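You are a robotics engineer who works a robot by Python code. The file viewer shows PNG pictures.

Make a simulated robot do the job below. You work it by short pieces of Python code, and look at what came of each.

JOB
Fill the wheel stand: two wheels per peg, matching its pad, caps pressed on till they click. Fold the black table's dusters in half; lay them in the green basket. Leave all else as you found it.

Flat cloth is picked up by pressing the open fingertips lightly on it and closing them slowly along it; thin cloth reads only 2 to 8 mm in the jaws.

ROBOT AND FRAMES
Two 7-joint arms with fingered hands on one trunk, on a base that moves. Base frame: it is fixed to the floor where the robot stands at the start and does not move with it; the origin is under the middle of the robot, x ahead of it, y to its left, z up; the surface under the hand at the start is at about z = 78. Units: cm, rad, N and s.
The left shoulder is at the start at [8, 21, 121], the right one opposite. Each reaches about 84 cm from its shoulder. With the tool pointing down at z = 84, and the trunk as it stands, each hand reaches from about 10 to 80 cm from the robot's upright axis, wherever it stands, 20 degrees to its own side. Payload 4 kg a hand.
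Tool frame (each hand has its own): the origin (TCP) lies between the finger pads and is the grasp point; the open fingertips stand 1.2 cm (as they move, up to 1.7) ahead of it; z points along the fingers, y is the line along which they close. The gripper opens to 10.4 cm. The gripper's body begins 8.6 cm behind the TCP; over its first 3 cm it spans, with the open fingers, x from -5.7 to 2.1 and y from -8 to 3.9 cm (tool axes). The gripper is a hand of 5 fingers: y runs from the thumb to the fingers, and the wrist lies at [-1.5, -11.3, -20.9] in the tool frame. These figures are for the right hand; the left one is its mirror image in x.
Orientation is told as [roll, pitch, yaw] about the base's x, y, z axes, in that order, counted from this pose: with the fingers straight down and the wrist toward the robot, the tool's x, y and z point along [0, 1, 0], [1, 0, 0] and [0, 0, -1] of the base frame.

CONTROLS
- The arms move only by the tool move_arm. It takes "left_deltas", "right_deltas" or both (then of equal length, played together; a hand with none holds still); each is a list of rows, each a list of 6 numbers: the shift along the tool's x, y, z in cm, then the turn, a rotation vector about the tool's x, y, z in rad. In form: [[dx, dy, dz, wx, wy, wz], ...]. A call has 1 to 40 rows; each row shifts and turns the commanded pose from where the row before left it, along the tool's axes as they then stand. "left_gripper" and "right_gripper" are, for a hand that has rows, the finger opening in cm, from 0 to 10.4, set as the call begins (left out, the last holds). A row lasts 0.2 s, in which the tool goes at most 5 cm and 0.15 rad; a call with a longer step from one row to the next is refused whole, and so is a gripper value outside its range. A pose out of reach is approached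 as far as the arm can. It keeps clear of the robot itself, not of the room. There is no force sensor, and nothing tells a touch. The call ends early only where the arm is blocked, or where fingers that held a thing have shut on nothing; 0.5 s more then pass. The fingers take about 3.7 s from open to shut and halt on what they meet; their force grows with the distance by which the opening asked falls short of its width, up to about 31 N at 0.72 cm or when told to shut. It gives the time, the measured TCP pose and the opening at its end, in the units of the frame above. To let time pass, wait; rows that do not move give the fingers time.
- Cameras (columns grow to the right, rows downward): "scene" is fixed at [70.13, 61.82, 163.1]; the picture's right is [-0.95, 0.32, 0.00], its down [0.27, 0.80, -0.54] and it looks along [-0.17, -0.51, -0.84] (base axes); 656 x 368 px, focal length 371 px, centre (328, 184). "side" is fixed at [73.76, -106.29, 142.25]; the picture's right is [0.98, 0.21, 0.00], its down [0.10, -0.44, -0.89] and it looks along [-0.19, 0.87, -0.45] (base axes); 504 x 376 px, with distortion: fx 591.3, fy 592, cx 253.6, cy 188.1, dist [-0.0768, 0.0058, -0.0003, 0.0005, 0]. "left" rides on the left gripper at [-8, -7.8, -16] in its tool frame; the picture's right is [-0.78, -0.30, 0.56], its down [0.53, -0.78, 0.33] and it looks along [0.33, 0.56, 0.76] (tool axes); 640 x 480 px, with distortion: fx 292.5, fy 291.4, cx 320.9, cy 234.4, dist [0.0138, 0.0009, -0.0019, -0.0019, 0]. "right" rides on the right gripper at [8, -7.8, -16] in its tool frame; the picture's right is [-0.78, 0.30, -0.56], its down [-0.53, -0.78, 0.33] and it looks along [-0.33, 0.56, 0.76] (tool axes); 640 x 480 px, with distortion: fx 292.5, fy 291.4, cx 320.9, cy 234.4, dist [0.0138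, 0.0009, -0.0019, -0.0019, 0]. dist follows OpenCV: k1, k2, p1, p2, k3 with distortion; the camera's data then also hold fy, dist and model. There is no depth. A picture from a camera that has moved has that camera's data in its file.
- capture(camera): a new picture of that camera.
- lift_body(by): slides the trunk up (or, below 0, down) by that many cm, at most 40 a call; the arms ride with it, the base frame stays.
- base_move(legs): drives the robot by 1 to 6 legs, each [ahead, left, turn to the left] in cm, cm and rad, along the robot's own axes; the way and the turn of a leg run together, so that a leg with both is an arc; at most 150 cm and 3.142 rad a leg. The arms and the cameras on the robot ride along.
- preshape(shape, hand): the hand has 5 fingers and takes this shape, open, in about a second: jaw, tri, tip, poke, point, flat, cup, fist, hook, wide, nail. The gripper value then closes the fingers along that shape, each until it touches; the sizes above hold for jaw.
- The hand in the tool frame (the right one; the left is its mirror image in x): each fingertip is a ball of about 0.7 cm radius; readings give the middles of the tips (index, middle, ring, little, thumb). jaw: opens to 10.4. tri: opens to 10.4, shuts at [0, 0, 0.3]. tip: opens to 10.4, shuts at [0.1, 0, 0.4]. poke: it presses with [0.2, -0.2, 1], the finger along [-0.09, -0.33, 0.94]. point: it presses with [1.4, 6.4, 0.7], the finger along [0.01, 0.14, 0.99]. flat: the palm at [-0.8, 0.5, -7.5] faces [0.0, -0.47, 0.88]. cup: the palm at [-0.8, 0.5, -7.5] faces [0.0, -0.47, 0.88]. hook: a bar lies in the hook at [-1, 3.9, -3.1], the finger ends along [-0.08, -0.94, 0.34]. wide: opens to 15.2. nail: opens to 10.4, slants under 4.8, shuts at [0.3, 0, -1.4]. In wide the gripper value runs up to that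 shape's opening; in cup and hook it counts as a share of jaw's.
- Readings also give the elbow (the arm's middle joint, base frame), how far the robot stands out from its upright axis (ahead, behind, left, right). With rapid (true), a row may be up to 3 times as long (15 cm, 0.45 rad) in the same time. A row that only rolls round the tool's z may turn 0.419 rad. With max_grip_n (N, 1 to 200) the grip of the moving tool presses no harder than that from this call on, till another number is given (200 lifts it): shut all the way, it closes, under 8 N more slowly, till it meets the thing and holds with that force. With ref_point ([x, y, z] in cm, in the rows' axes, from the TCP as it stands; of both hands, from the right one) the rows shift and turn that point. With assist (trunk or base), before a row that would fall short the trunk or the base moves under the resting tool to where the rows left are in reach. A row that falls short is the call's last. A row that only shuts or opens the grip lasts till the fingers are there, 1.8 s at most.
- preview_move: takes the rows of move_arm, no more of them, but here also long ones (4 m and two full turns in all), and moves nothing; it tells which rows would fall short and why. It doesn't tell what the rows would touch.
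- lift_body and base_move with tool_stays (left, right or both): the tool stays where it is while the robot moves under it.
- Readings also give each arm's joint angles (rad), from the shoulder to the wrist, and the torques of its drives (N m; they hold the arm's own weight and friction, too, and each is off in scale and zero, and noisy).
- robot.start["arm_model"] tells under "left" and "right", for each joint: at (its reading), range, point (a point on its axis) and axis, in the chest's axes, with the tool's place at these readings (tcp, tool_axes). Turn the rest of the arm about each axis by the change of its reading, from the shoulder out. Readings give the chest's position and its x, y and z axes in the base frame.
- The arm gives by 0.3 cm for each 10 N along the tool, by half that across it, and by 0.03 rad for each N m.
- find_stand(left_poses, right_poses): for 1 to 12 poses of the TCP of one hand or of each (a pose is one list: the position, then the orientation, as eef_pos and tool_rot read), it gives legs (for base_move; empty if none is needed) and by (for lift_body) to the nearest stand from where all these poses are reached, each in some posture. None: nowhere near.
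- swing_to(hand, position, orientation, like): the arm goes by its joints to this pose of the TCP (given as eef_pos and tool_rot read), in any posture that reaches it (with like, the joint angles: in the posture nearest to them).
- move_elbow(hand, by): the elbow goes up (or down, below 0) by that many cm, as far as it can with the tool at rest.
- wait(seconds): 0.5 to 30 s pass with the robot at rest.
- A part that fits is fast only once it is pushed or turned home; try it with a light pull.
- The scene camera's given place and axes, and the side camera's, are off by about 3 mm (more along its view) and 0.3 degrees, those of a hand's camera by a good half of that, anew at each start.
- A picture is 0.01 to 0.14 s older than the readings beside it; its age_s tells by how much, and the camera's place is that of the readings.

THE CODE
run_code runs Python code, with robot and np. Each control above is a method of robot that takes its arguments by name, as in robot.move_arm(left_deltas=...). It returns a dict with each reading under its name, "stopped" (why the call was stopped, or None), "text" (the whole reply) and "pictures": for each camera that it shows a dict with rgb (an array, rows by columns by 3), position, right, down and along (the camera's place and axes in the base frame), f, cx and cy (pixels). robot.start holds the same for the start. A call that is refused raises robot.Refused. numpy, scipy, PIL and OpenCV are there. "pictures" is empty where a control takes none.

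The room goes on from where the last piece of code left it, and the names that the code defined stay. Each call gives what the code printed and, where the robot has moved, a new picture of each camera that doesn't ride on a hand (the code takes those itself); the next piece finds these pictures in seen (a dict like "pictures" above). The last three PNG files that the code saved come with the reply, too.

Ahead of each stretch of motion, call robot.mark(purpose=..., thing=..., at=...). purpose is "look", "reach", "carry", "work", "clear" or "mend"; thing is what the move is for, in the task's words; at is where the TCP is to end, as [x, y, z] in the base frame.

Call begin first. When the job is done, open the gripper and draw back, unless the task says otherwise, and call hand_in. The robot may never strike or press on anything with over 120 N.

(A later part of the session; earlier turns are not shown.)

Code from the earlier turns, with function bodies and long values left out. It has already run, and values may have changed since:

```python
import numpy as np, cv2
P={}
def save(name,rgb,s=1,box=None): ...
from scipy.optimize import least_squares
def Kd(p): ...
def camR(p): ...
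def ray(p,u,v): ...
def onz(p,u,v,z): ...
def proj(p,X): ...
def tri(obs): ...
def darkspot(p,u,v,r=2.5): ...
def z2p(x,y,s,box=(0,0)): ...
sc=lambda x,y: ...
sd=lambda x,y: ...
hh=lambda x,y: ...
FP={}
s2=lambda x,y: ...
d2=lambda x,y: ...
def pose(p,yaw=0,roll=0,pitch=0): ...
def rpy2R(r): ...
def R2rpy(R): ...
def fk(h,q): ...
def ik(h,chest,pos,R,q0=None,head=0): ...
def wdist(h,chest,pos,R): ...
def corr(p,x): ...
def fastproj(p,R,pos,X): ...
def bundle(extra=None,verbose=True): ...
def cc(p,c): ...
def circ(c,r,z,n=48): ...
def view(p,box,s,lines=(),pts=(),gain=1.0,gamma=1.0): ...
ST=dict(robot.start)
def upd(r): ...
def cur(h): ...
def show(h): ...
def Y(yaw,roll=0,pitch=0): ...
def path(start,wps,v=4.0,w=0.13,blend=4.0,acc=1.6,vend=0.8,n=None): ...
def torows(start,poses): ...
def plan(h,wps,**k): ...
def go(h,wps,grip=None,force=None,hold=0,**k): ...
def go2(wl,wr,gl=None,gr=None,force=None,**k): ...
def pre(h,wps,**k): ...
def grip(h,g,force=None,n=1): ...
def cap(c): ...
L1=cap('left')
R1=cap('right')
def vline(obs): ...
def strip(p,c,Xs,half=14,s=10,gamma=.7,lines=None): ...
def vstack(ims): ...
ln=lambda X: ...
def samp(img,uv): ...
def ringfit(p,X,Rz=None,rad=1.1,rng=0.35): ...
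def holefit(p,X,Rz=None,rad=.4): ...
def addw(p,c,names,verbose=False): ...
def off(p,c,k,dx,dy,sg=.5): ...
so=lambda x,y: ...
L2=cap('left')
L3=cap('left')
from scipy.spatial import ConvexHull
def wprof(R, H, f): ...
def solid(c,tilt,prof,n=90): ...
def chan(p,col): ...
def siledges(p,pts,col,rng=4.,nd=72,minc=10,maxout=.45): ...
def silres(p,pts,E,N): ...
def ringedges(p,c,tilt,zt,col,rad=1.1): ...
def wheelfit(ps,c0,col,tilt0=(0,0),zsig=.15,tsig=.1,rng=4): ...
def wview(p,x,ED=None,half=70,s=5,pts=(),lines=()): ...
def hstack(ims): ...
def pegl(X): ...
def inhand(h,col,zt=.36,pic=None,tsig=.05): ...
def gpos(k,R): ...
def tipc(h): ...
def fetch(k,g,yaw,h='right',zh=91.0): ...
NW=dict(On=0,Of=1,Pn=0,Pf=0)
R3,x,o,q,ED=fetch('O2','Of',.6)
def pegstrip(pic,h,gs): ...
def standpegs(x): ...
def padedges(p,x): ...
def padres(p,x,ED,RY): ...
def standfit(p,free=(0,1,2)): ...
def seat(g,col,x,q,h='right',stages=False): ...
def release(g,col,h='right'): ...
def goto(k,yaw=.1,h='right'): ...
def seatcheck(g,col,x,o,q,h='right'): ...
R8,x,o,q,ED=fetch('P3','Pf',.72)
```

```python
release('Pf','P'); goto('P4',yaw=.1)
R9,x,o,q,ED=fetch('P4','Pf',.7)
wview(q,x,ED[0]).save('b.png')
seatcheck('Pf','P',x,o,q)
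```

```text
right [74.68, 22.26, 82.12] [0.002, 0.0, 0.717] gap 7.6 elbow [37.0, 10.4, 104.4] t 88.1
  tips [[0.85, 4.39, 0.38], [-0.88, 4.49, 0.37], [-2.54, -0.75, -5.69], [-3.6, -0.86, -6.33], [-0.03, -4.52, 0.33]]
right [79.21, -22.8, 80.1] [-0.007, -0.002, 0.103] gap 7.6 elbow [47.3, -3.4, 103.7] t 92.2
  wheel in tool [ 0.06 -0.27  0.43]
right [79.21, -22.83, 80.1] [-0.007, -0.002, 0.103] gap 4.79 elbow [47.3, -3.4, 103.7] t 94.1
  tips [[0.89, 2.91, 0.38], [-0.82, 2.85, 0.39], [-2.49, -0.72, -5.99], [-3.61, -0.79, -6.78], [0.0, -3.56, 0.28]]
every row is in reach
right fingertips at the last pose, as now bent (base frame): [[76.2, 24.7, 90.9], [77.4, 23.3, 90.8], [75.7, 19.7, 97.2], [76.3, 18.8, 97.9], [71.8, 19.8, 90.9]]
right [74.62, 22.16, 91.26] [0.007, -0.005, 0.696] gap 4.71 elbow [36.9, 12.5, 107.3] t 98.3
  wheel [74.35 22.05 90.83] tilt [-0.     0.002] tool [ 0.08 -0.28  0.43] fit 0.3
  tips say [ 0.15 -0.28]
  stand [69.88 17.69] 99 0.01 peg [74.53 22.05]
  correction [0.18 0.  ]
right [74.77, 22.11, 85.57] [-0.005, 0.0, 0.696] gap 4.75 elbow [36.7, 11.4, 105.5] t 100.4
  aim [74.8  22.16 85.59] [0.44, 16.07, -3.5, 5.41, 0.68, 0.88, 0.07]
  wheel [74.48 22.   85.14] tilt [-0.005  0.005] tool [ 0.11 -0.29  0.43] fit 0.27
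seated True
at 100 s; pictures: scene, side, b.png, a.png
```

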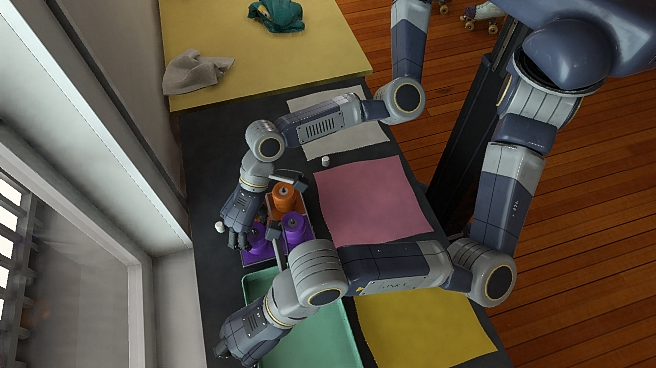

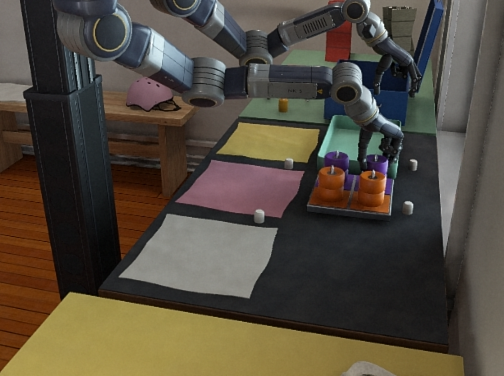

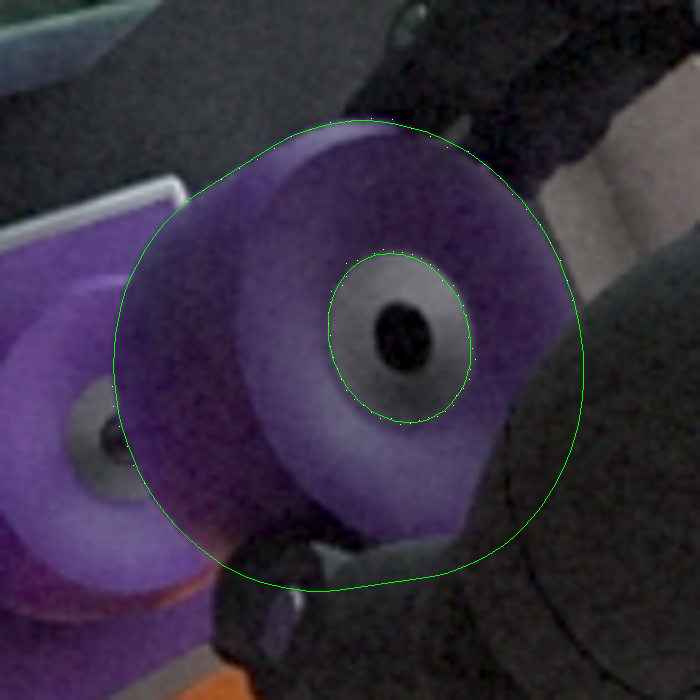

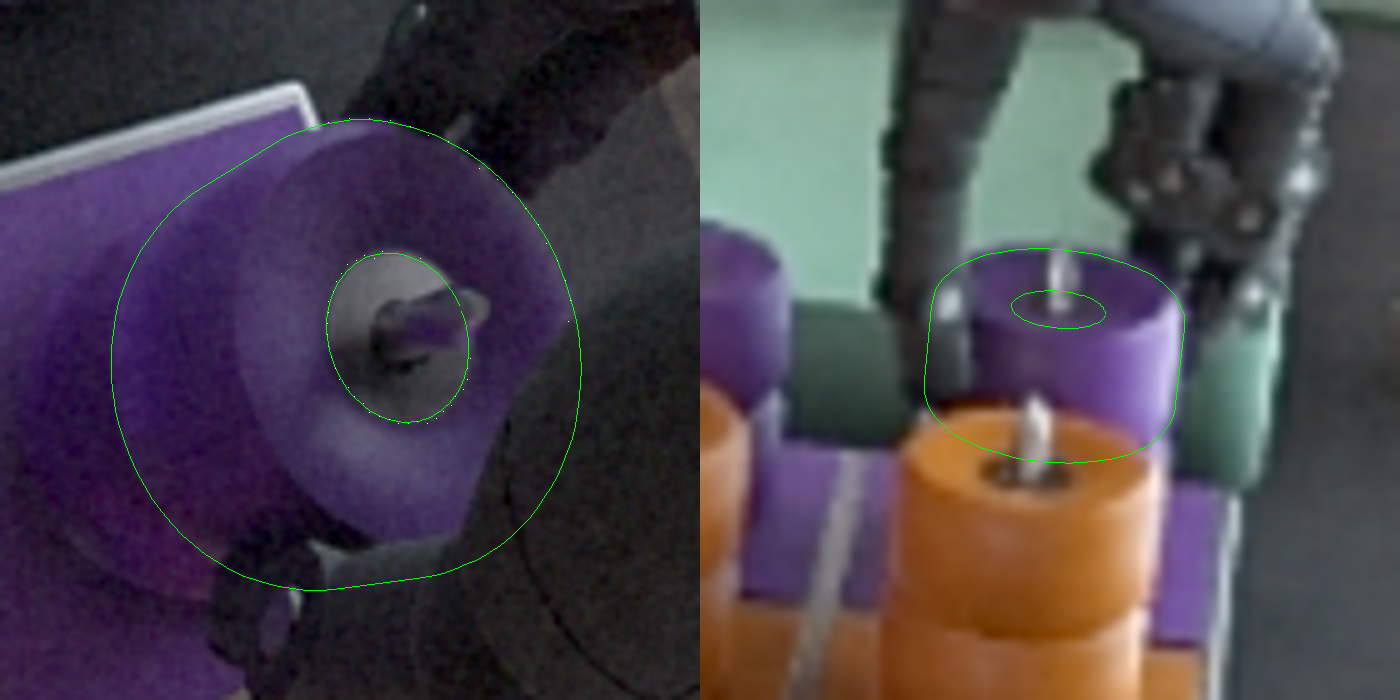

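```python
def cprof(R,H,f):
    a=np.linspace(0,np.pi/2,4)
    return np.array([(R-f+f*np.cos(t),H-f+f*np.sin(t)) for t in a]+[(R,0.)])
def bright(p): 
    q=dict(p); return q
CP={k:FP[k][:2].copy() for k in ('cap1','cap2','cap3','cap4')}
csets=[(cc(P['left'],'left'),'cap1'),(cc(P['right'],'right'),'cap1'),(cc(R1,'right'),'cap1'),(cc(P['side'],'side'),'cap1'),(cc(P['scene'],'scene'),'cap1'),
(cc(L1,'left'),'cap2'),(cc(P['left'],'left'),'cap2'),(cc(P['scene'],'scene'),'cap2'),(cc(P['side'],'side'),'cap2'),
(cc(L1,'left'),'cap3'),(cc(L2,'left'),'cap3'),(cc(L3,'left'),'cap3'),(cc(R1,'right'),'cap3'),(cc(P['side'],'side'),'cap3'),(cc(P['scene'],'scene'),'cap3'),
(cc(L2,'left'),'cap4'),(cc(R3,'right'),'cap4'),(cc(P['side'],'side'),'cap4'),(cc(P['scene'],'scene'),'cap4')]
ks=sorted(CP); x=np.r_[1.1,2.5,.3,78.0,np.concatenate([CP[k] for k in ks])]
for it in range(4):
    ED=[siledges(p,solid(np.r_[x[4+2*ks.index(k):6+2*ks.index(k)],x[3]],[0,0],cprof(*x[:3])),'W',rng=3 if it<2 else 2,nd=36,maxout=.7) for p,k in csets]
    f=lambda x:np.concatenate([silres(p,solid(np.r_[x[4+2*ks.index(k):6+2*ks.index(k)],x[3]],[0,0],cprof(*x[:3])),*e) for (p,k),e in zip(csets,ED)])
    s=least_squares(f,x,loss='cauchy',f_scale=.4,diff_step=1e-4); x=s.x; print(x.round(2),np.median(abs(s.fun)).round(2),len(s.fun))
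CS=x[:4].copy(); CPROF=cprof(*CS[:3])
for i,k in enumerate(ks): CP[k]=x[4+2*i:6+2*i].copy()
def cview(p,c,tilt=(0,0),half=25,s=8,pts=(),lines=()):
    S_=solid(c,tilt,CPROF); hv=ConvexHull(proj(p,S_)).vertices; u,v=proj(p,S_.mean(0)).round().astype(int)
    return view(p,(u-half,v-half,u+half,v+half),s,lines=[S_[np.r_[hv,hv[0]]]]+list(lines),pts=pts,gamma=.8)
im=[cview(csets[i][0],np.r_[CP[csets[i][1]],CS[3]]) for i in (0,1,2,5,10,11,12,15,16)]
vstack([hstack(im[:3]),hstack(im[3:6]),hstack(im[6:])]).save('a.png')
```

```text
[ 1.12  2.28  0.35 78.04 50.91  3.21 52.66 31.85 82.59 13.96 84.11 38.  ] 0.23 588
[ 1.12  2.25  0.3  78.04 50.91  3.21 52.66 31.87 82.59 13.96 84.11 38.  ] 0.21 599
[ 1.12  2.25  0.3  78.05 50.91  3.21 52.66 31.87 82.59 13.96 84.11 38.  ] 0.21 595
[ 1.12  2.25  0.3  78.05 50.91  3.21 52.65 31.87 82.59 13.96 84.11 38.  ] 0.21 595
at 100 s; pictures: a.png
```

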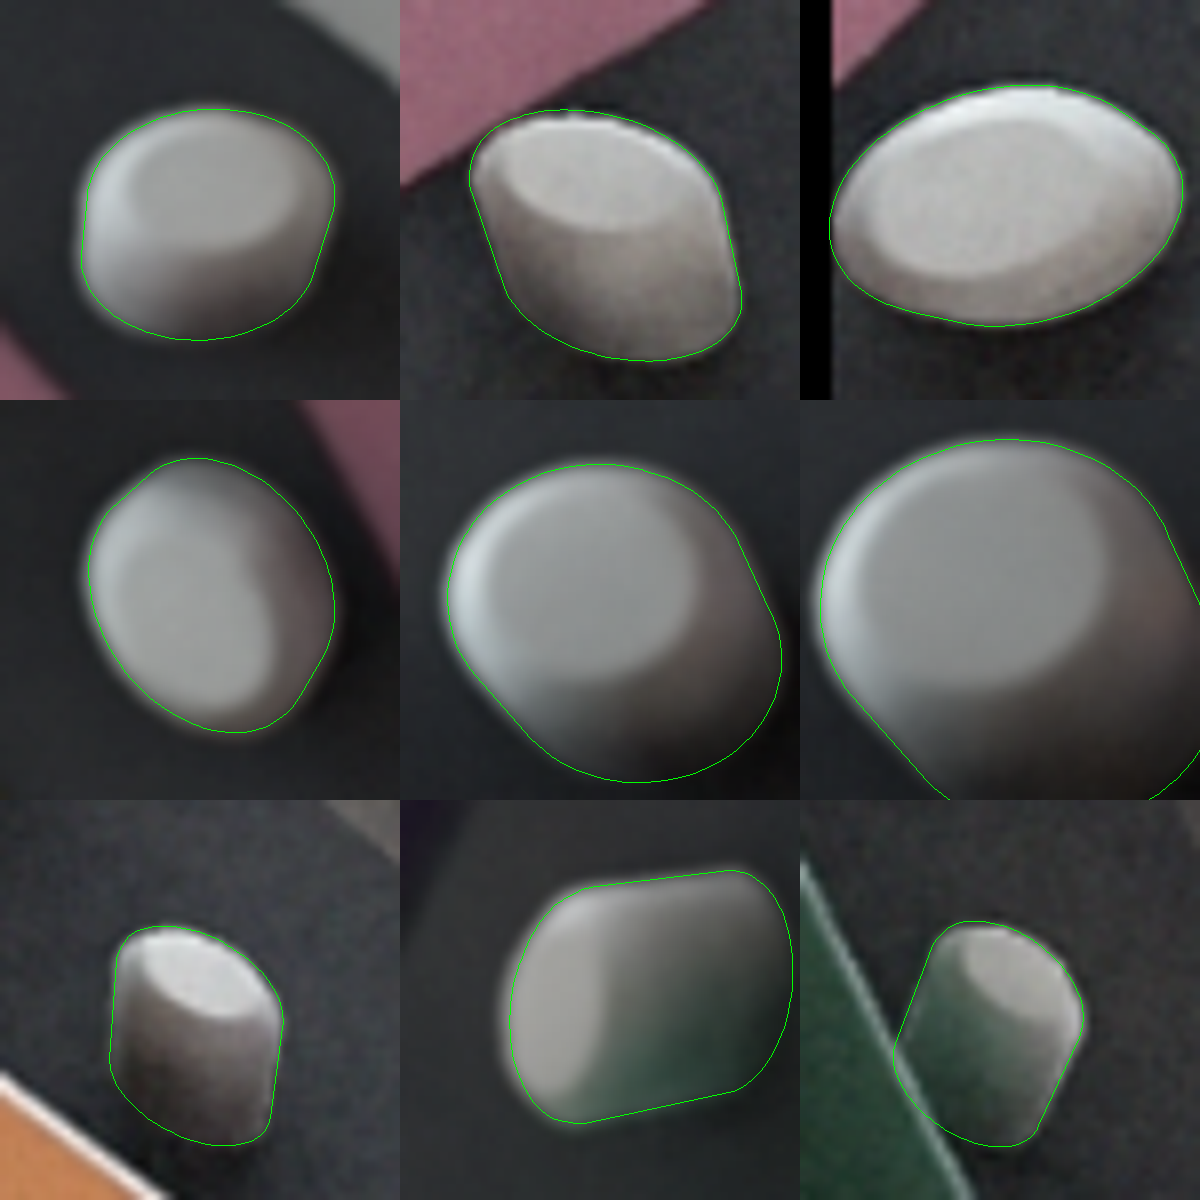

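```python
def capfit(ps,c0,tilt0=(0,0),zsig=.02,tsig=.03,rng=4):
    x=np.r_[c0,tilt0]; x0=x.copy()
    for it in range(4):
        ED=[siledges(p,solid(x[:3],x[3:],CPROF),'W',rng=rng if (it<2 and p['f']<300) else 2,nd=48,maxout=.75,minc=7) for p in ps]
        f=lambda x:np.r_[np.concatenate([silres(p,solid(x[:3],x[3:],CPROF),*e) for p,e in zip(ps,ED)]),(x[2]-x0[2])/zsig*1.5,(x[3:]-x0[3:])/tsig*1.5]
        s=least_squares(f,x,loss='cauchy',f_scale=.5,x_scale=[.1,.1,.1,.05,.05]); x=s.x
    return x,np.median(abs(s.fun)),ED
p_,R_=cur('right'); robot.mark(purpose='clear',thing='purple wheel',at=[p_[0],p_[1],92]); grip('right',8.2); NW['Pf']+=1
p_,R_=cur('right'); Rc=Y(.55); g=np.r_[CP['cap3']+(Rc@[0,.1,0])[:2],79.75]
wps=[([p_[0],p_[1],92.5],R_),([g[0]+.3,g[1],92],Rc),([g[0],g[1],85],Rc),(g,Rc)]
r=pre('right',wps); assert r['text'].startswith('every')
robot.mark(purpose='reach',thing='cap',at=g.tolist())
go('right',wps,grip=4.0,blend=3,acc=2)
print(ST['right_fingertips'])
R10=cap('right'); q=cc(R10,'right'); x,m,ED=capfit([q],np.r_[CP['cap3'],CS[3]]); p_,R_=cur('right'); print(x.round(2),m,(R_.T@(x[:3]-p_)).round(2))
hstack([cview(q,x[:3],x[3:],half=70,s=5),cview(cc(cap('side'),'side'),x[:3],half=35,s=10)]).save('a.png')
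```

```text
right [74.76, 22.15, 85.59] [-0.003, 0.0, 0.696] gap 8.4 elbow [36.7, 11.4, 105.5] t 101.9
  tips [[0.91, 4.81, 0.41], [-0.91, 4.87, 0.36], [-2.46, -0.71, -5.65], [-3.55, -0.79, -6.2], [-0.04, -4.88, 0.31]]
every row is in reach
right fingertips at the last pose, as now bent (base frame): [[86.3, 17.3, 79.3], [87.3, 15.8, 79.3], [83.4, 11.5, 85.3], [83.9, 10.5, 85.9], [78.5, 11.4, 79.4]]
right [82.73, 13.99, 79.71] [0.002, 0.0, 0.553] gap 3.99 elbow [43.9, 5.7, 105.9] t 104.2
[[0.94, 2.7, 0.41], [-0.96, 2.71, 0.37], [-2.55, -0.75, -5.53], [-3.74, -0.77, -6.19], [0.02, -2.74, 0.3]]
[82.53 13.89 78.04 -0.01 -0.03] 0.23252335518498057 [ 0.02 -0.23  1.67]
at 104 s; pictures: scene, side, a.png
```

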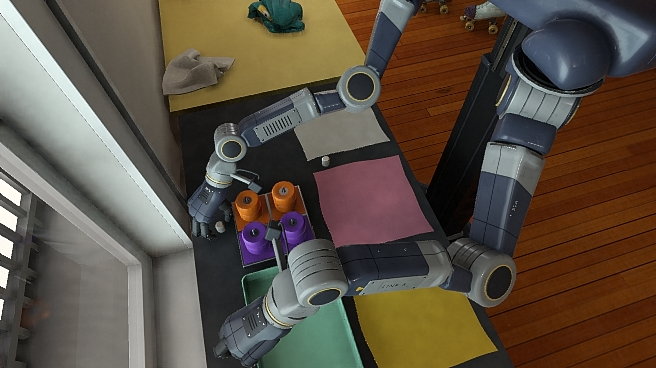

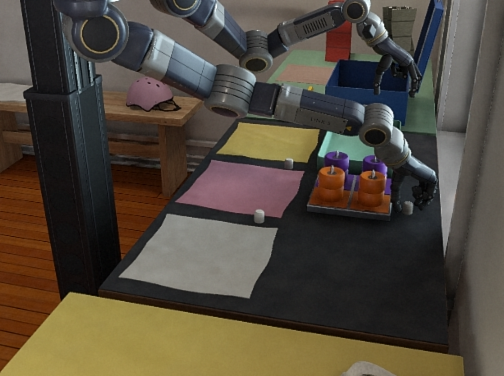

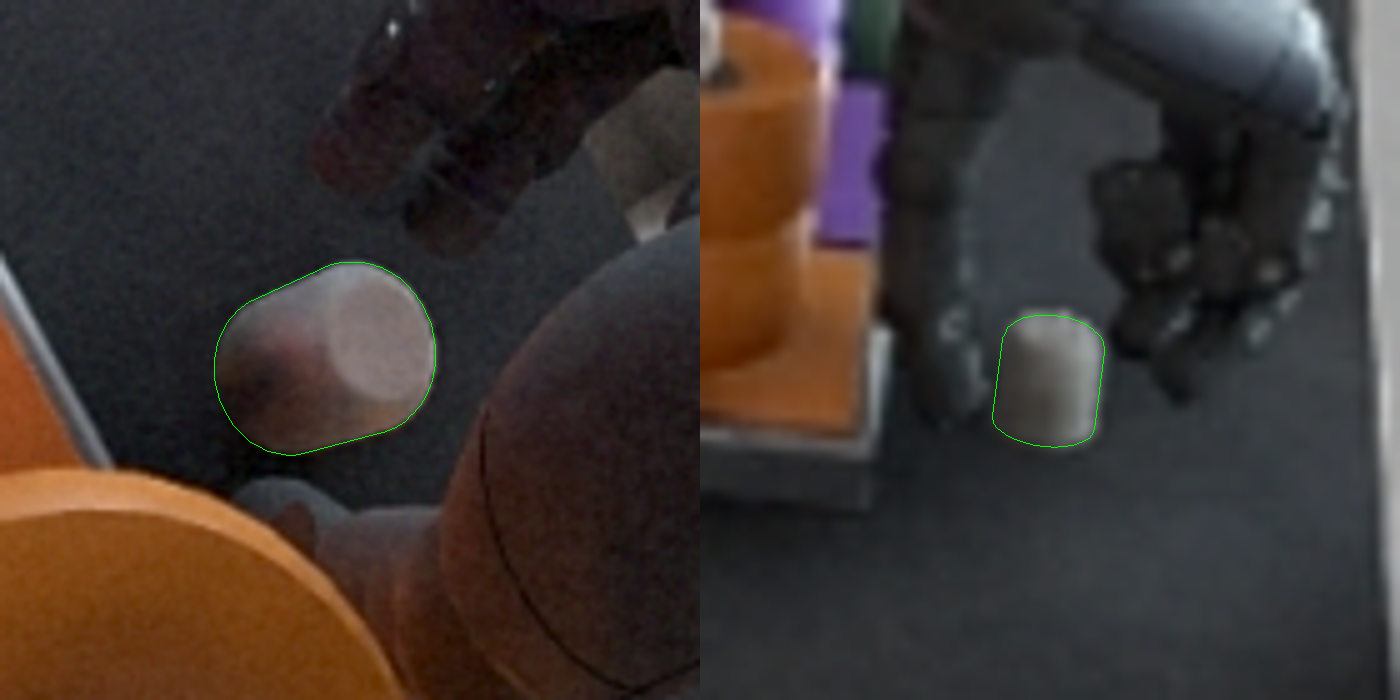

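```python
grip('right',0,force=20)
R11=cap('right'); q=cc(R11,'right'); x,m,ED=capfit([q],np.r_[CP['cap3'],CS[3]],tsig=.1); p_,R_=cur('right'); print(x.round(3),m,(R_.T@(x[:3]-p_)).round(2),tipc('right').round(2))
hstack([cview(q,x[:3],x[3:],half=50,s=7),cview(cc(cap('side'),'side'),x[:3],x[3:],half=35,s=10)]).save('a.png')
```

```text
right [82.69, 13.94, 79.72] [0.002, 0.0, 0.553] gap 1.48 elbow [43.9, 5.7, 105.8] t 106.1
  tips [[0.89, 1.49, 0.43], [-0.91, 1.34, 0.43], [-2.56, -0.71, -5.98], [-3.51, -0.85, -6.63], [0.13, -1.53, 0.31]]
[82.717 14.031 78.046  0.008 -0.025] 0.12387176924670541 [0.06 0.07 1.67] [0.1  0.08]
at 106 s; pictures: scene, side, a.png
```

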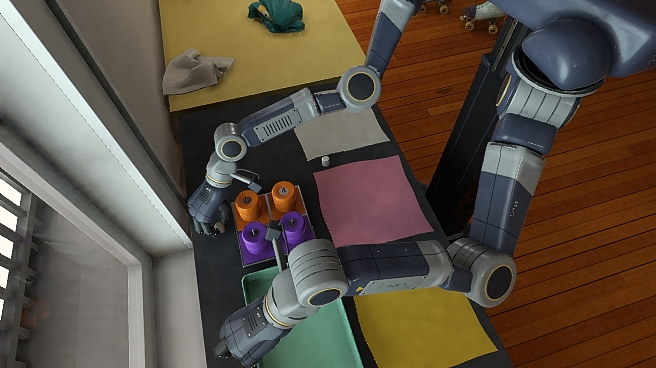

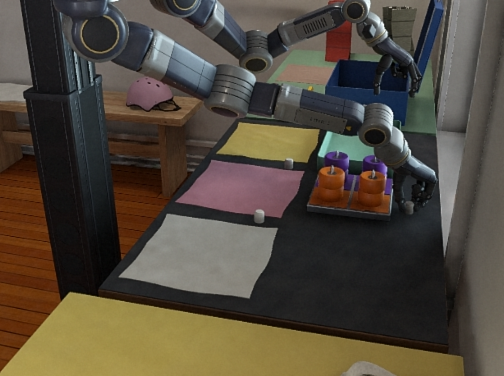

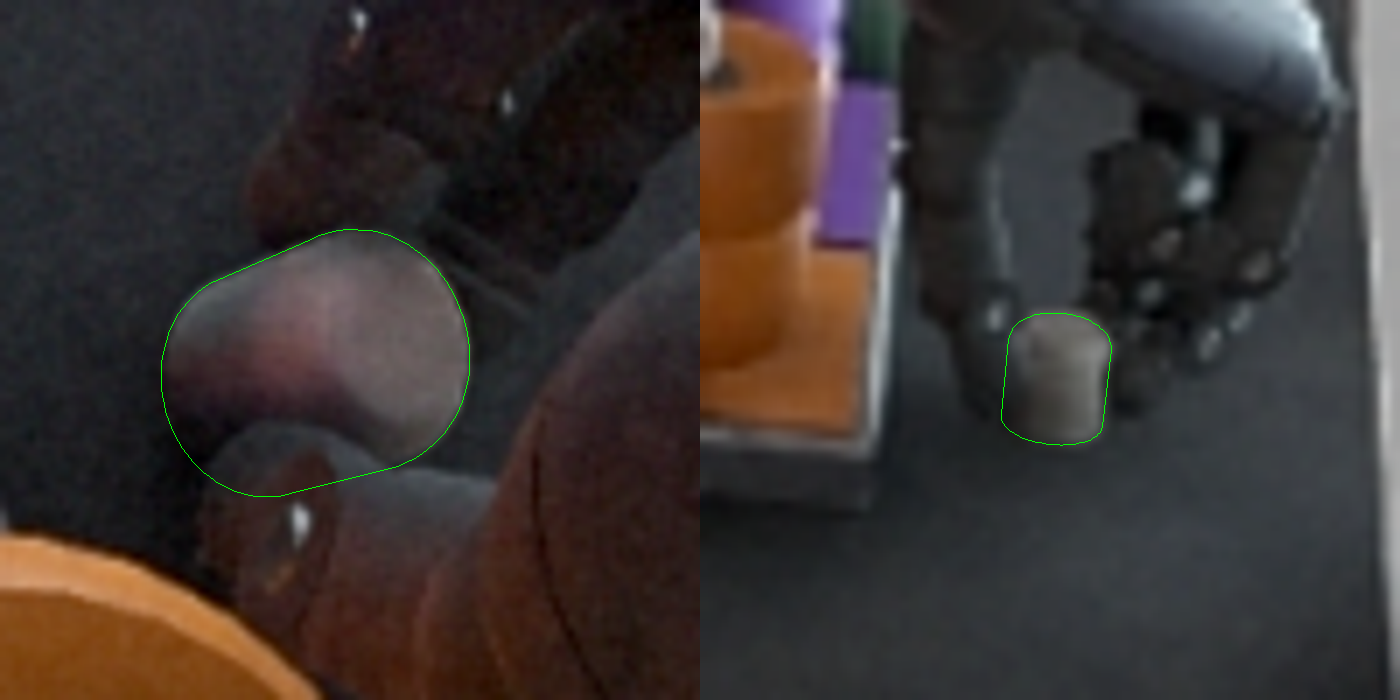

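```python
p_,R_=cur('right'); CZ=p_[2]-CS[3]; oc=R_.T@(x[:3]-p_)
t=np.array([74.22,13.05])-(Rc@oc)[:2]
robot.mark(purpose='carry',thing='cap',at=[t[0],t[1],88.4])
go('right',[([p_[0],p_[1],92.6],Rc),([t[0],t[1],92.6],Rc),([t[0],t[1],91.0],Rc)],blend=3)
print(ST['right_fingertips'],ST['right_joint torques'])
R12=cap('right'); S12=cap('side'); q=cc(R12,'right'); p_,R_=cur('right')
x,m,ED=capfit([q],p_+R_@oc,tsig=.1); print(x.round(3),m,(R_.T@(x[:3]-p_)).round(2))
sx,n,m=standfit(q,(0,1)); pg_=standpegs(sx)[0]['Of']; print(sx,n,m,pg_)
xw,m,_=wheelfit([q],np.r_[pg_,85.15],'O',zsig=.1,tsig=.005); print('top wheel',xw.round(2),m)
hstack([cview(q,x[:3],x[3:],half=58,s=6,pts=[np.r_[pg_,88]],lines=[circ(pg_,1.08,86.3)]),cview(cc(S12,'side'),x[:3],x[3:],half=35,s=10,pts=[np.r_[pg_,88]])]).save('a.png')
```

```text
right [74.26, 12.95, 90.95] [-0.005, 0.004, 0.551] gap 1.33 elbow [36.3, 11.8, 105.6] t 108.0
[[0.84, 1.45, 0.27], [-0.91, 1.34, 0.43], [-2.44, -0.4, -6.62], [-3.71, -0.64, -7.11], [-0.02, -1.53, 0.33]] [0.43, 14.2, -4.39, 4.77, 0.49, 0.66, 0.13]
[74.318 13.016 89.275 -0.004 -0.045] 0.17305410232334717 [0.03 0.09 1.67]
[69.84842186 17.68986794 -0.032       4.5         4.19       80.18      ] 125 0.017799642968920892 [74.20214263 13.04819632]
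top wheel [74.15 13.07 85.15  0.    0.  ] 0.15320502426030203
at 108 s; pictures: scene, side, a.png
```

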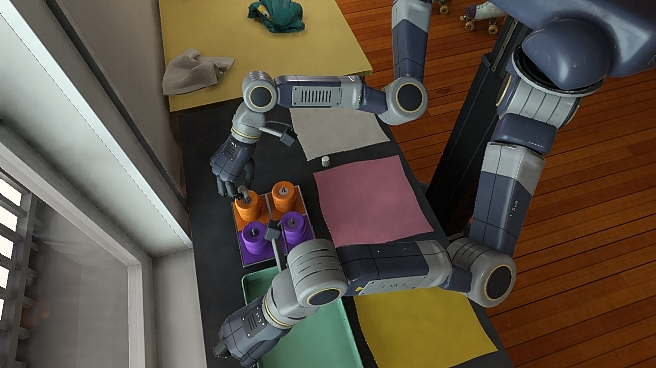

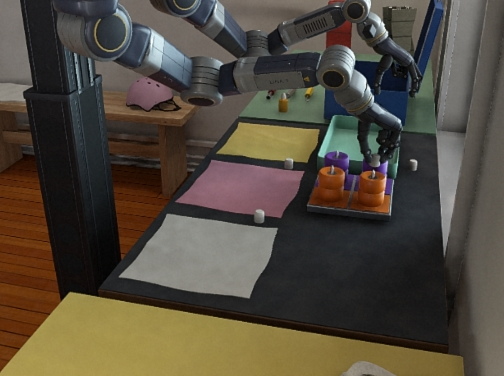

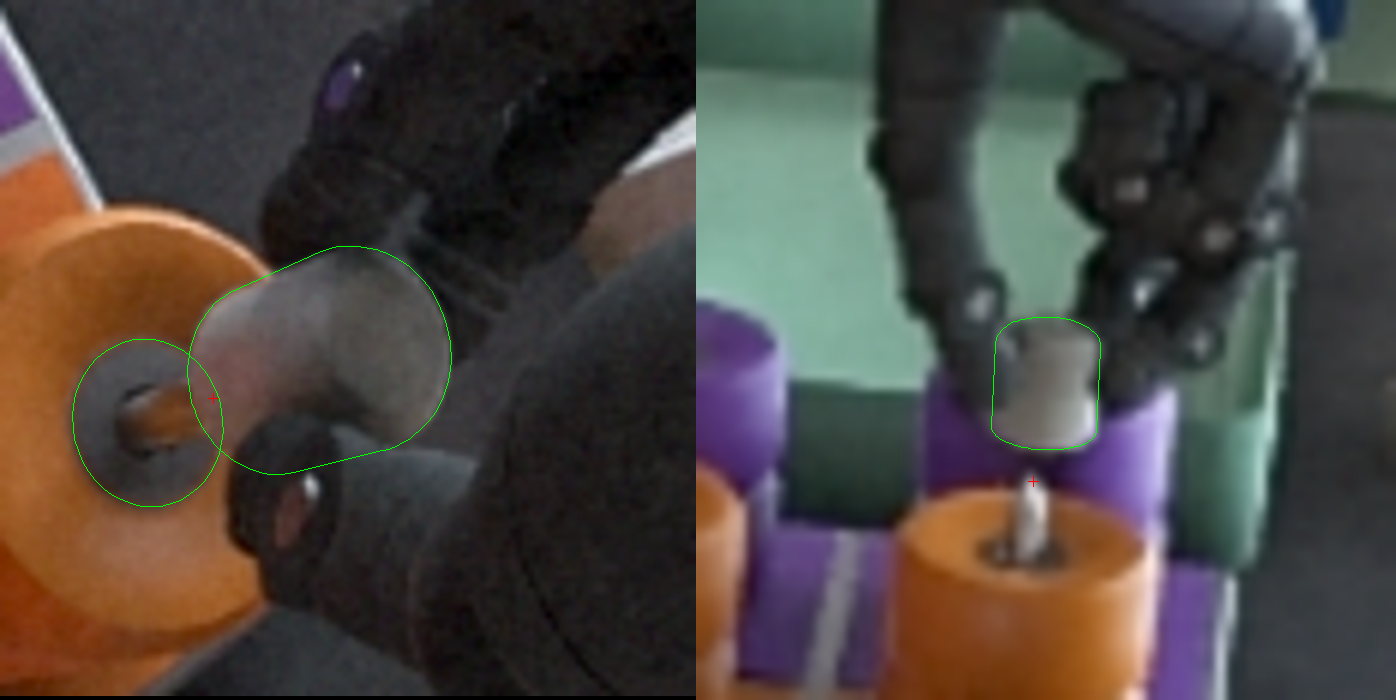

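```python
def jac(h):
    q=np.array(ST[h+'_joint angles']); p0=fk(h,q)[0]; J=np.zeros((3,7))
    for i in range(7):
        d=q.copy(); d[i]+=1e-4; J[:,i]=(fk(h,d)[0]-p0)/1e-4/100
    return J
def force(h,t0):
    # force on the tool (chest axes) from the change of drive torques
    return -np.linalg.lstsq(jac(h).T,np.array(ST[h+'_joint torques'])-t0,rcond=None)[0]
def rel(h,steps,**k):
    R_=cur(h)[1]; R_=Y(R2rpy(R_)[2]) if abs(R_[2,2])>.999 else R_
    return upd(robot.move_arm(**{h+'_deltas':[[float(v) for v in R_.T@np.array(s_,float)]+[0.,0.,0.] for s_ in steps]},**k))
def capstate(h,oc):
    p_,R_=cur(h); pic=cap(h); q=cc(pic,h); x,m,ED=capfit([q],p_+R_@oc,tsig=.1,zsig=.02)
    print('  cap',x.round(3),'tool',(R_.T@(x[:3]-p_)).round(2),'fit',round(m,2),'gap',ST[h+'_finger_gap']); return x,q
oc=R_.T@(x[:3]-p_); z0=p_[2]
robot.mark(purpose='work',thing='cap',at=[74.13,12.99,88.3])
rel('right',[[-.13,.04,-.4],[0,0,-.5],[0,0,-.4],[0,0,-.3]]); zc=z0-1.6; show('right'); T0=np.array(ST['right_joint torques']); print(zc,T0)
x,q=capstate('right',oc)
rel('right',[[0,0,-.25],[0,0,-.25]]); zc-=.5; show('right'); print(zc,force('right',T0).round(1))
x,q=capstate('right',oc)
hstack([cview(q,x[:3],x[3:],half=58,s=6,lines=[circ(pg_,1.08,86.3)]),cview(cc(cap('side'),'side'),x[:3],x[3:],half=35,s=10)]).save('a.png')
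```

```text
right [74.1, 13.06, 89.4] [-0.005, 0.004, 0.551] gap 1.33 elbow [35.9, 11.4, 104.8] t 109.2
89.35000000000001 [-0.09 12.7  -3.92  4.94  0.67  0.6   0.03]
  cap [74.164 13.12  87.725 -0.002 -0.06 ] tool [0.03 0.09 1.67] fit 0.14 gap 1.33
right [74.09, 13.01, 88.95] [-0.005, 0.004, 0.551] gap 1.33 elbow [35.8, 11.31, 104.6] t 110.1
88.85000000000001 [ 0.5 -0.2 -0.4]
  cap [74.15  13.056 87.275 -0.004 -0.061] tool [0.02 0.08 1.67] fit 0.13 gap 1.33
at 110 s; pictures: scene, side, a.png
```

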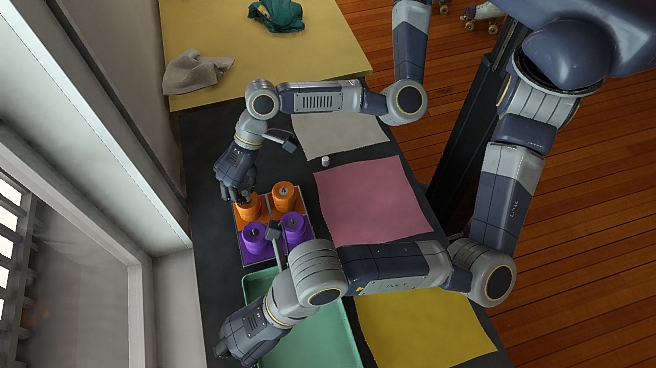

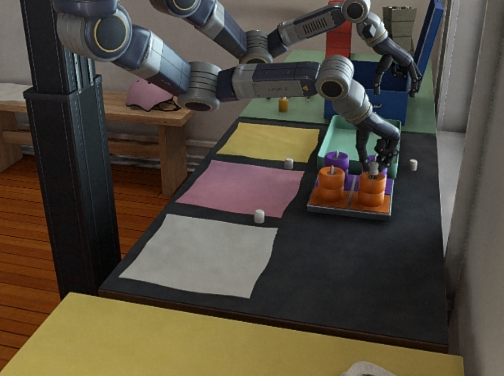

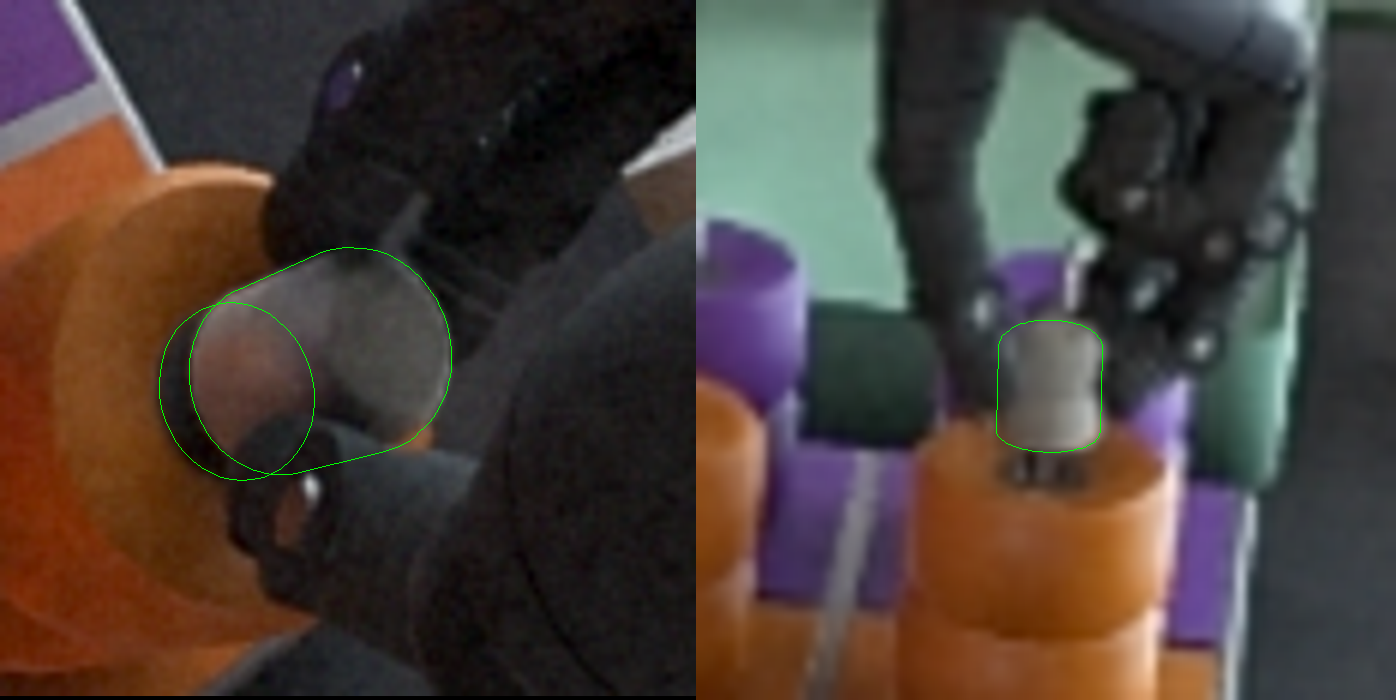

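```python
p_,R_=cur('right')
w_=R_.T@np.array([0,.03,0]); d_=R_.T@np.array([.06,0,-.3])
upd(robot.move_arm(right_deltas=[[*map(float,d_),*map(float,w_)]])); rel('right',[[0,0,-.25]]); zc-=.55; show('right'); print(zc,force('right',T0).round(1))
x,q=capstate('right',oc)
hstack([cview(q,x[:3],x[3:],half=58,s=6,lines=[circ(pg_,1.08,86.3)]),cview(cc(cap('side'),'side'),x[:3],x[3:],half=35,s=10)]).save('a.png')
```

```text
right [74.13, 13.03, 88.61] [0.007, 0.026, 0.551] gap 1.37 elbow [36.4, 11.2, 104.8] t 110.9
88.30000000000001 [-2.2 -1.4  4.6]
  cap [74.178 13.062 86.934 -0.007 -0.047] tool [-0.01  0.1   1.67] fit 0.12 gap 1.37
at 111 s; pictures: scene, side, a.png
```

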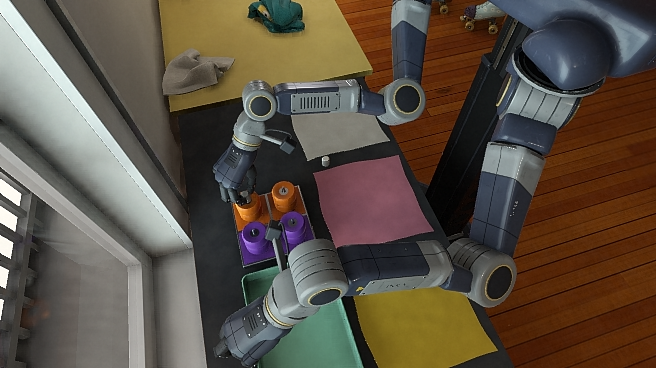

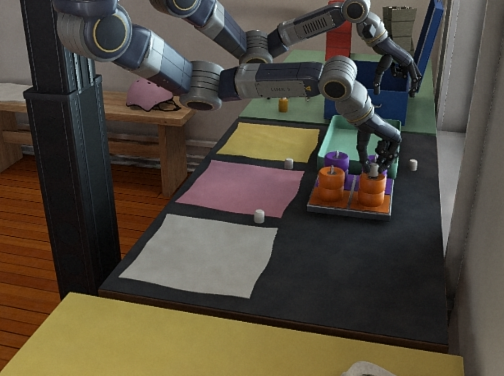

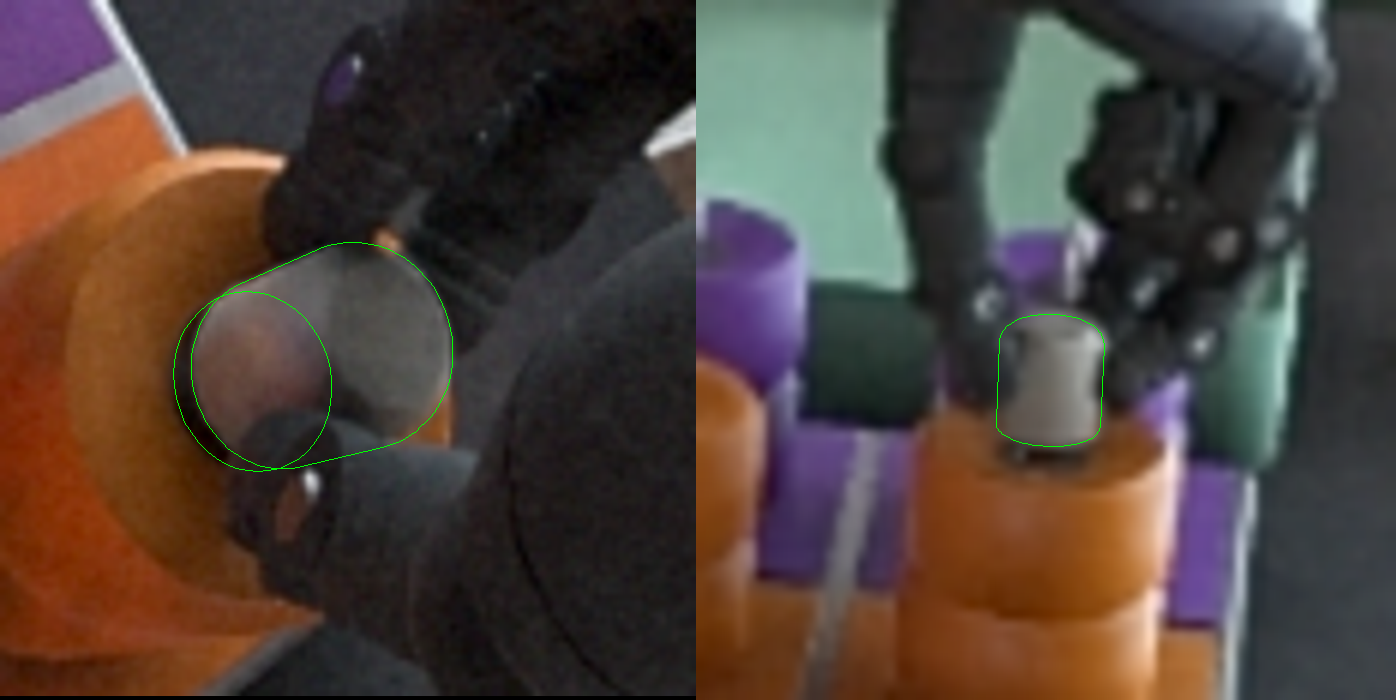

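```python
for i in range(2):
    rel('right',[[0,0,-.3]]); zc-=.3; show('right'); F_=force('right',T0); print(round(zc,2),F_.round(1),ST['right_fingertips'])
    x,q=capstate('right',oc)
    if F_[2]>22: break
hstack([cview(q,x[:3],x[3:],half=58,s=6,lines=[circ(pg_,1.08,86.3)]),cview(cc(cap('side'),'side'),x[:3],x[3:],half=35,s=10)]).save('a.png')
```

```text
right [74.14, 13.03, 88.55] [0.01, 0.023, 0.55] gap 1.37 elbow [36.4, 11.1, 104.8] t 111.5
88.0 [-1.9 -0.8  8. ] [[0.84, 1.45, 0.27], [-0.94, 1.18, 0.31], [-2.44, -0.4, -6.62], [-3.71, -0.64, -7.11], [-0.02, -1.53, 0.33]]
  cap [74.214 13.079 86.874  0.009 -0.052] tool [-0.01  0.13  1.67] fit 0.13 gap 1.37
right [74.2, 13.03, 88.42] [0.011, 0.021, 0.548] gap 1.41 elbow [36.5, 11.1, 104.7] t 112.0
87.7 [-3.1 -1.9 11.5] [[0.94, 1.29, 0.32], [-0.94, 1.18, 0.31], [-2.44, -0.4, -6.62], [-3.71, -0.64, -7.11], [-0.02, -1.53, 0.33]]
  cap [74.263 13.038 86.744 -0.003 -0.038] tool [-0.04  0.09  1.67] fit 0.12 gap 1.41
at 112 s; pictures: scene, side, a.png
```

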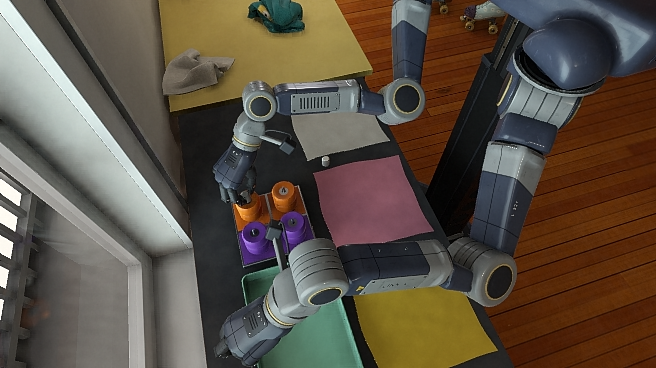

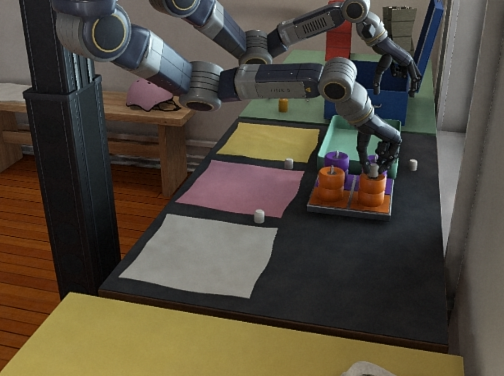

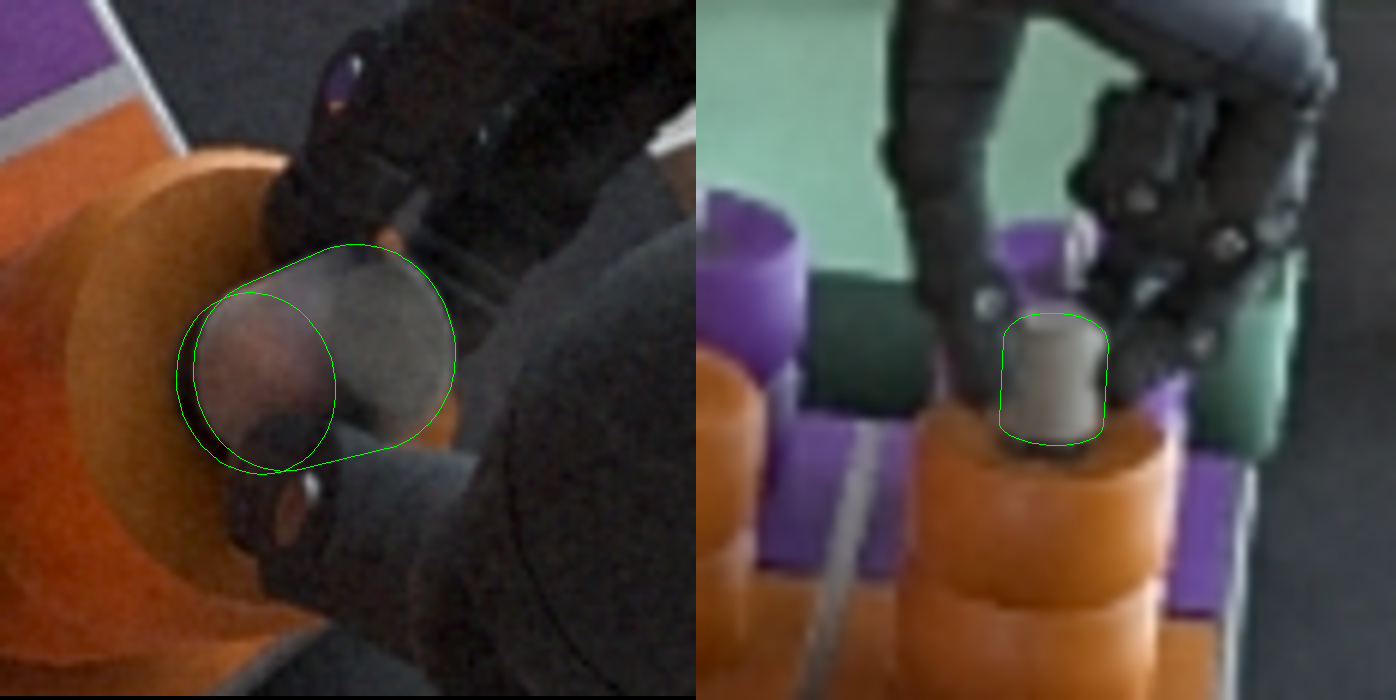

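```python
def capz(h,pg_,z,S=None):
    # cap's height on its peg: xy held near the peg, z free
    q=cc(cap(h),h); sx,n,m=standfit(q,(0,1)); 
    x=np.r_[pg_,z,0,0]; qs=[q,cc(cap('side'),'side')]
    x,m,ED=capfit(qs,x[:3],zsig=1.,tsig=.02); print('  cap free fit',x.round(3),round(m,2),'stand',sx[:2].round(2)); return x,q
capz('right',pg_,86.85)
for i in range(4):
    zprev=cur('right')[0][2]; Fp=F_[2]
    rel('right',[[-.04,0,-.3]]); zc-=.3; show('right'); F_=force('right',T0); print(round(zc,2),F_.round(1),ST['right_fingertips'])
    x,q=capz('right',pg_,86.8)
    if F_[2]>22 or F_[2]<Fp or zprev-cur('right')[0][2]>.27: break
hstack([cview(q,x[:3],x[3:],half=58,s=6,lines=[circ(pg_,1.08,86.3)]),cview(cc(cap('side'),'side'),x[:3],x[3:],half=35,s=10)]).save('a.png')
```

```text
cap free fit [74.133 13.046 86.877  0.001 -0.001] 0.24 stand [69.87 17.69]
right [74.2, 13.02, 88.4] [0.011, 0.019, 0.548] gap 1.41 elbow [36.4, 11.0, 104.7] t 112.4
87.4 [-2.7 -2.1 15.9] [[0.94, 1.29, 0.32], [-0.94, 1.18, 0.31], [-2.44, -0.4, -6.62], [-3.71, -0.64, -7.11], [-0.02, -1.53, 0.33]]
  cap free fit [74.137 13.054 86.878  0.001 -0.001] 0.26 stand [69.86 17.7 ]
right [74.21, 13.02, 88.35] [0.01, 0.016, 0.548] gap 1.44 elbow [36.4, 11.0, 104.6] t 112.9
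87.1 [-2.9 -1.9 19.6] [[0.94, 1.29, 0.32], [-0.94, 1.18, 0.31], [-2.44, -0.4, -6.62], [-3.71, -0.64, -7.11], [-0.02, -1.53, 0.33]]
  cap free fit [74.126 13.039 86.888  0.001 -0.   ] 0.2 stand [69.87 17.68]
right [74.23, 13.0, 88.3] [0.009, 0.01, 0.546] gap 1.52 elbow [36.4, 11.0, 104.5] t 113.4
86.8 [-1.8 -2.7 25. ] [[0.94, 1.29, 0.32], [-0.81, 1.22, 0.3], [-2.44, -0.4, -6.62], [-3.71, -0.64, -7.11], [-0.03, -1.53, 0.27]]
  cap free fit [74.131 13.043 86.88  -0.001 -0.001] 0.22 stand [69.86 17.69]
at 113 s; pictures: scene, side, a.png
```

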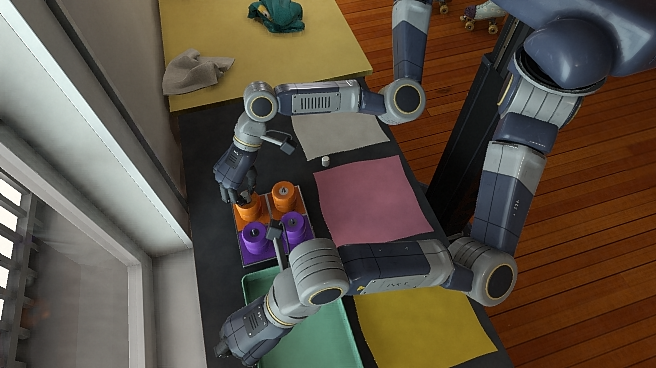

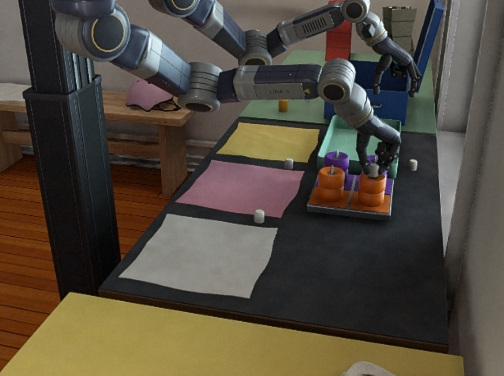

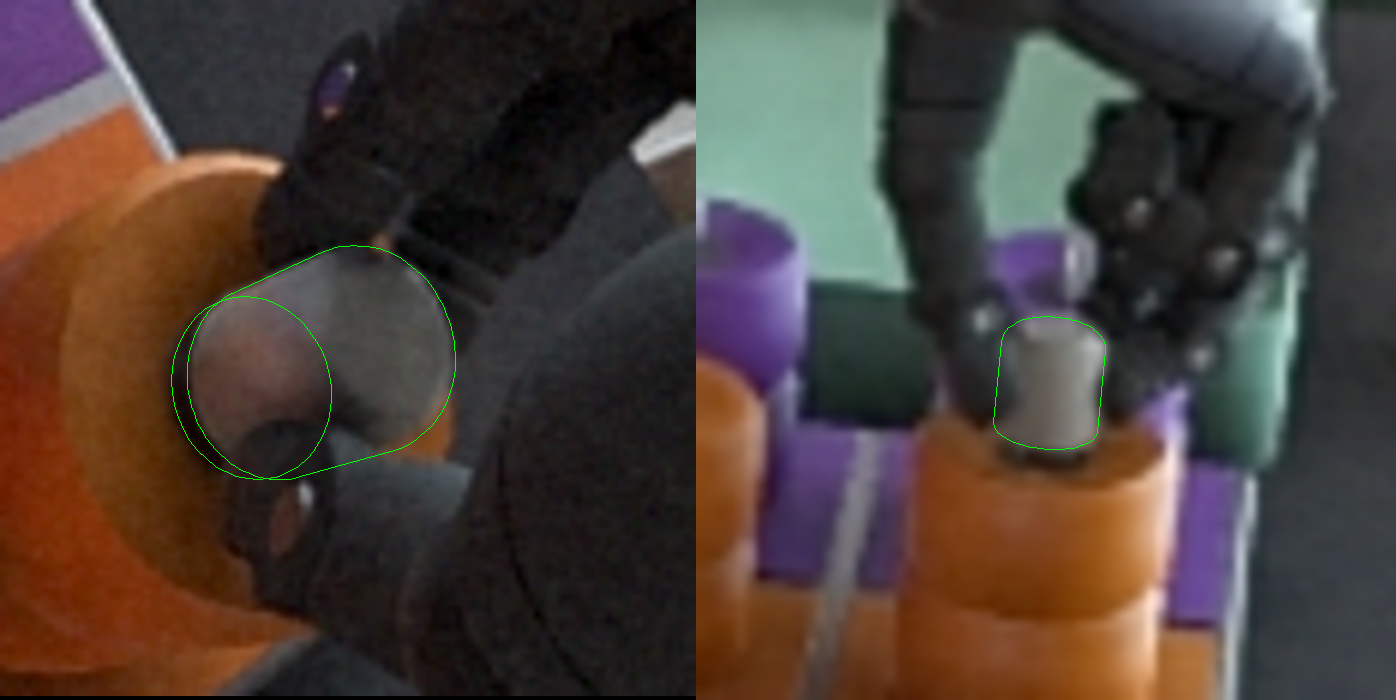

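```python
rel('right',[[.03,0,.7],[0,0,.6],[0,0,.4],[0,0,.25],[0,0,.15]]); zc+=2.1; show('right'); F_=force('right',T0); print(round(zc,2),F_.round(1),ST['right_fingertips'])
x,q=capz('right',pg_,86.9)
hstack([cview(q,x[:3],x[3:],half=58,s=6,lines=[circ(pg_,1.08,86.3)]),cview(cc(cap('side'),'side'),x[:3],x[3:],half=35,s=10)]).save('a.png')
```

```text
right [74.16, 12.95, 88.56] [0.01, 0.031, 0.55] gap 1.37 elbow [36.4, 11.3, 105.0] t 114.8
88.9 [ 4.7 -0.3 -9.4] [[0.94, 1.41, 0.35], [-0.77, 1.31, 0.36], [-2.44, -0.4, -6.62], [-3.71, -0.64, -7.11], [-0.03, -1.53, 0.27]]
  cap free fit [74.141 13.032 86.884  0.    -0.001] 0.25 stand [69.86 17.68]
at 115 s; pictures: scene, side, a.png
```

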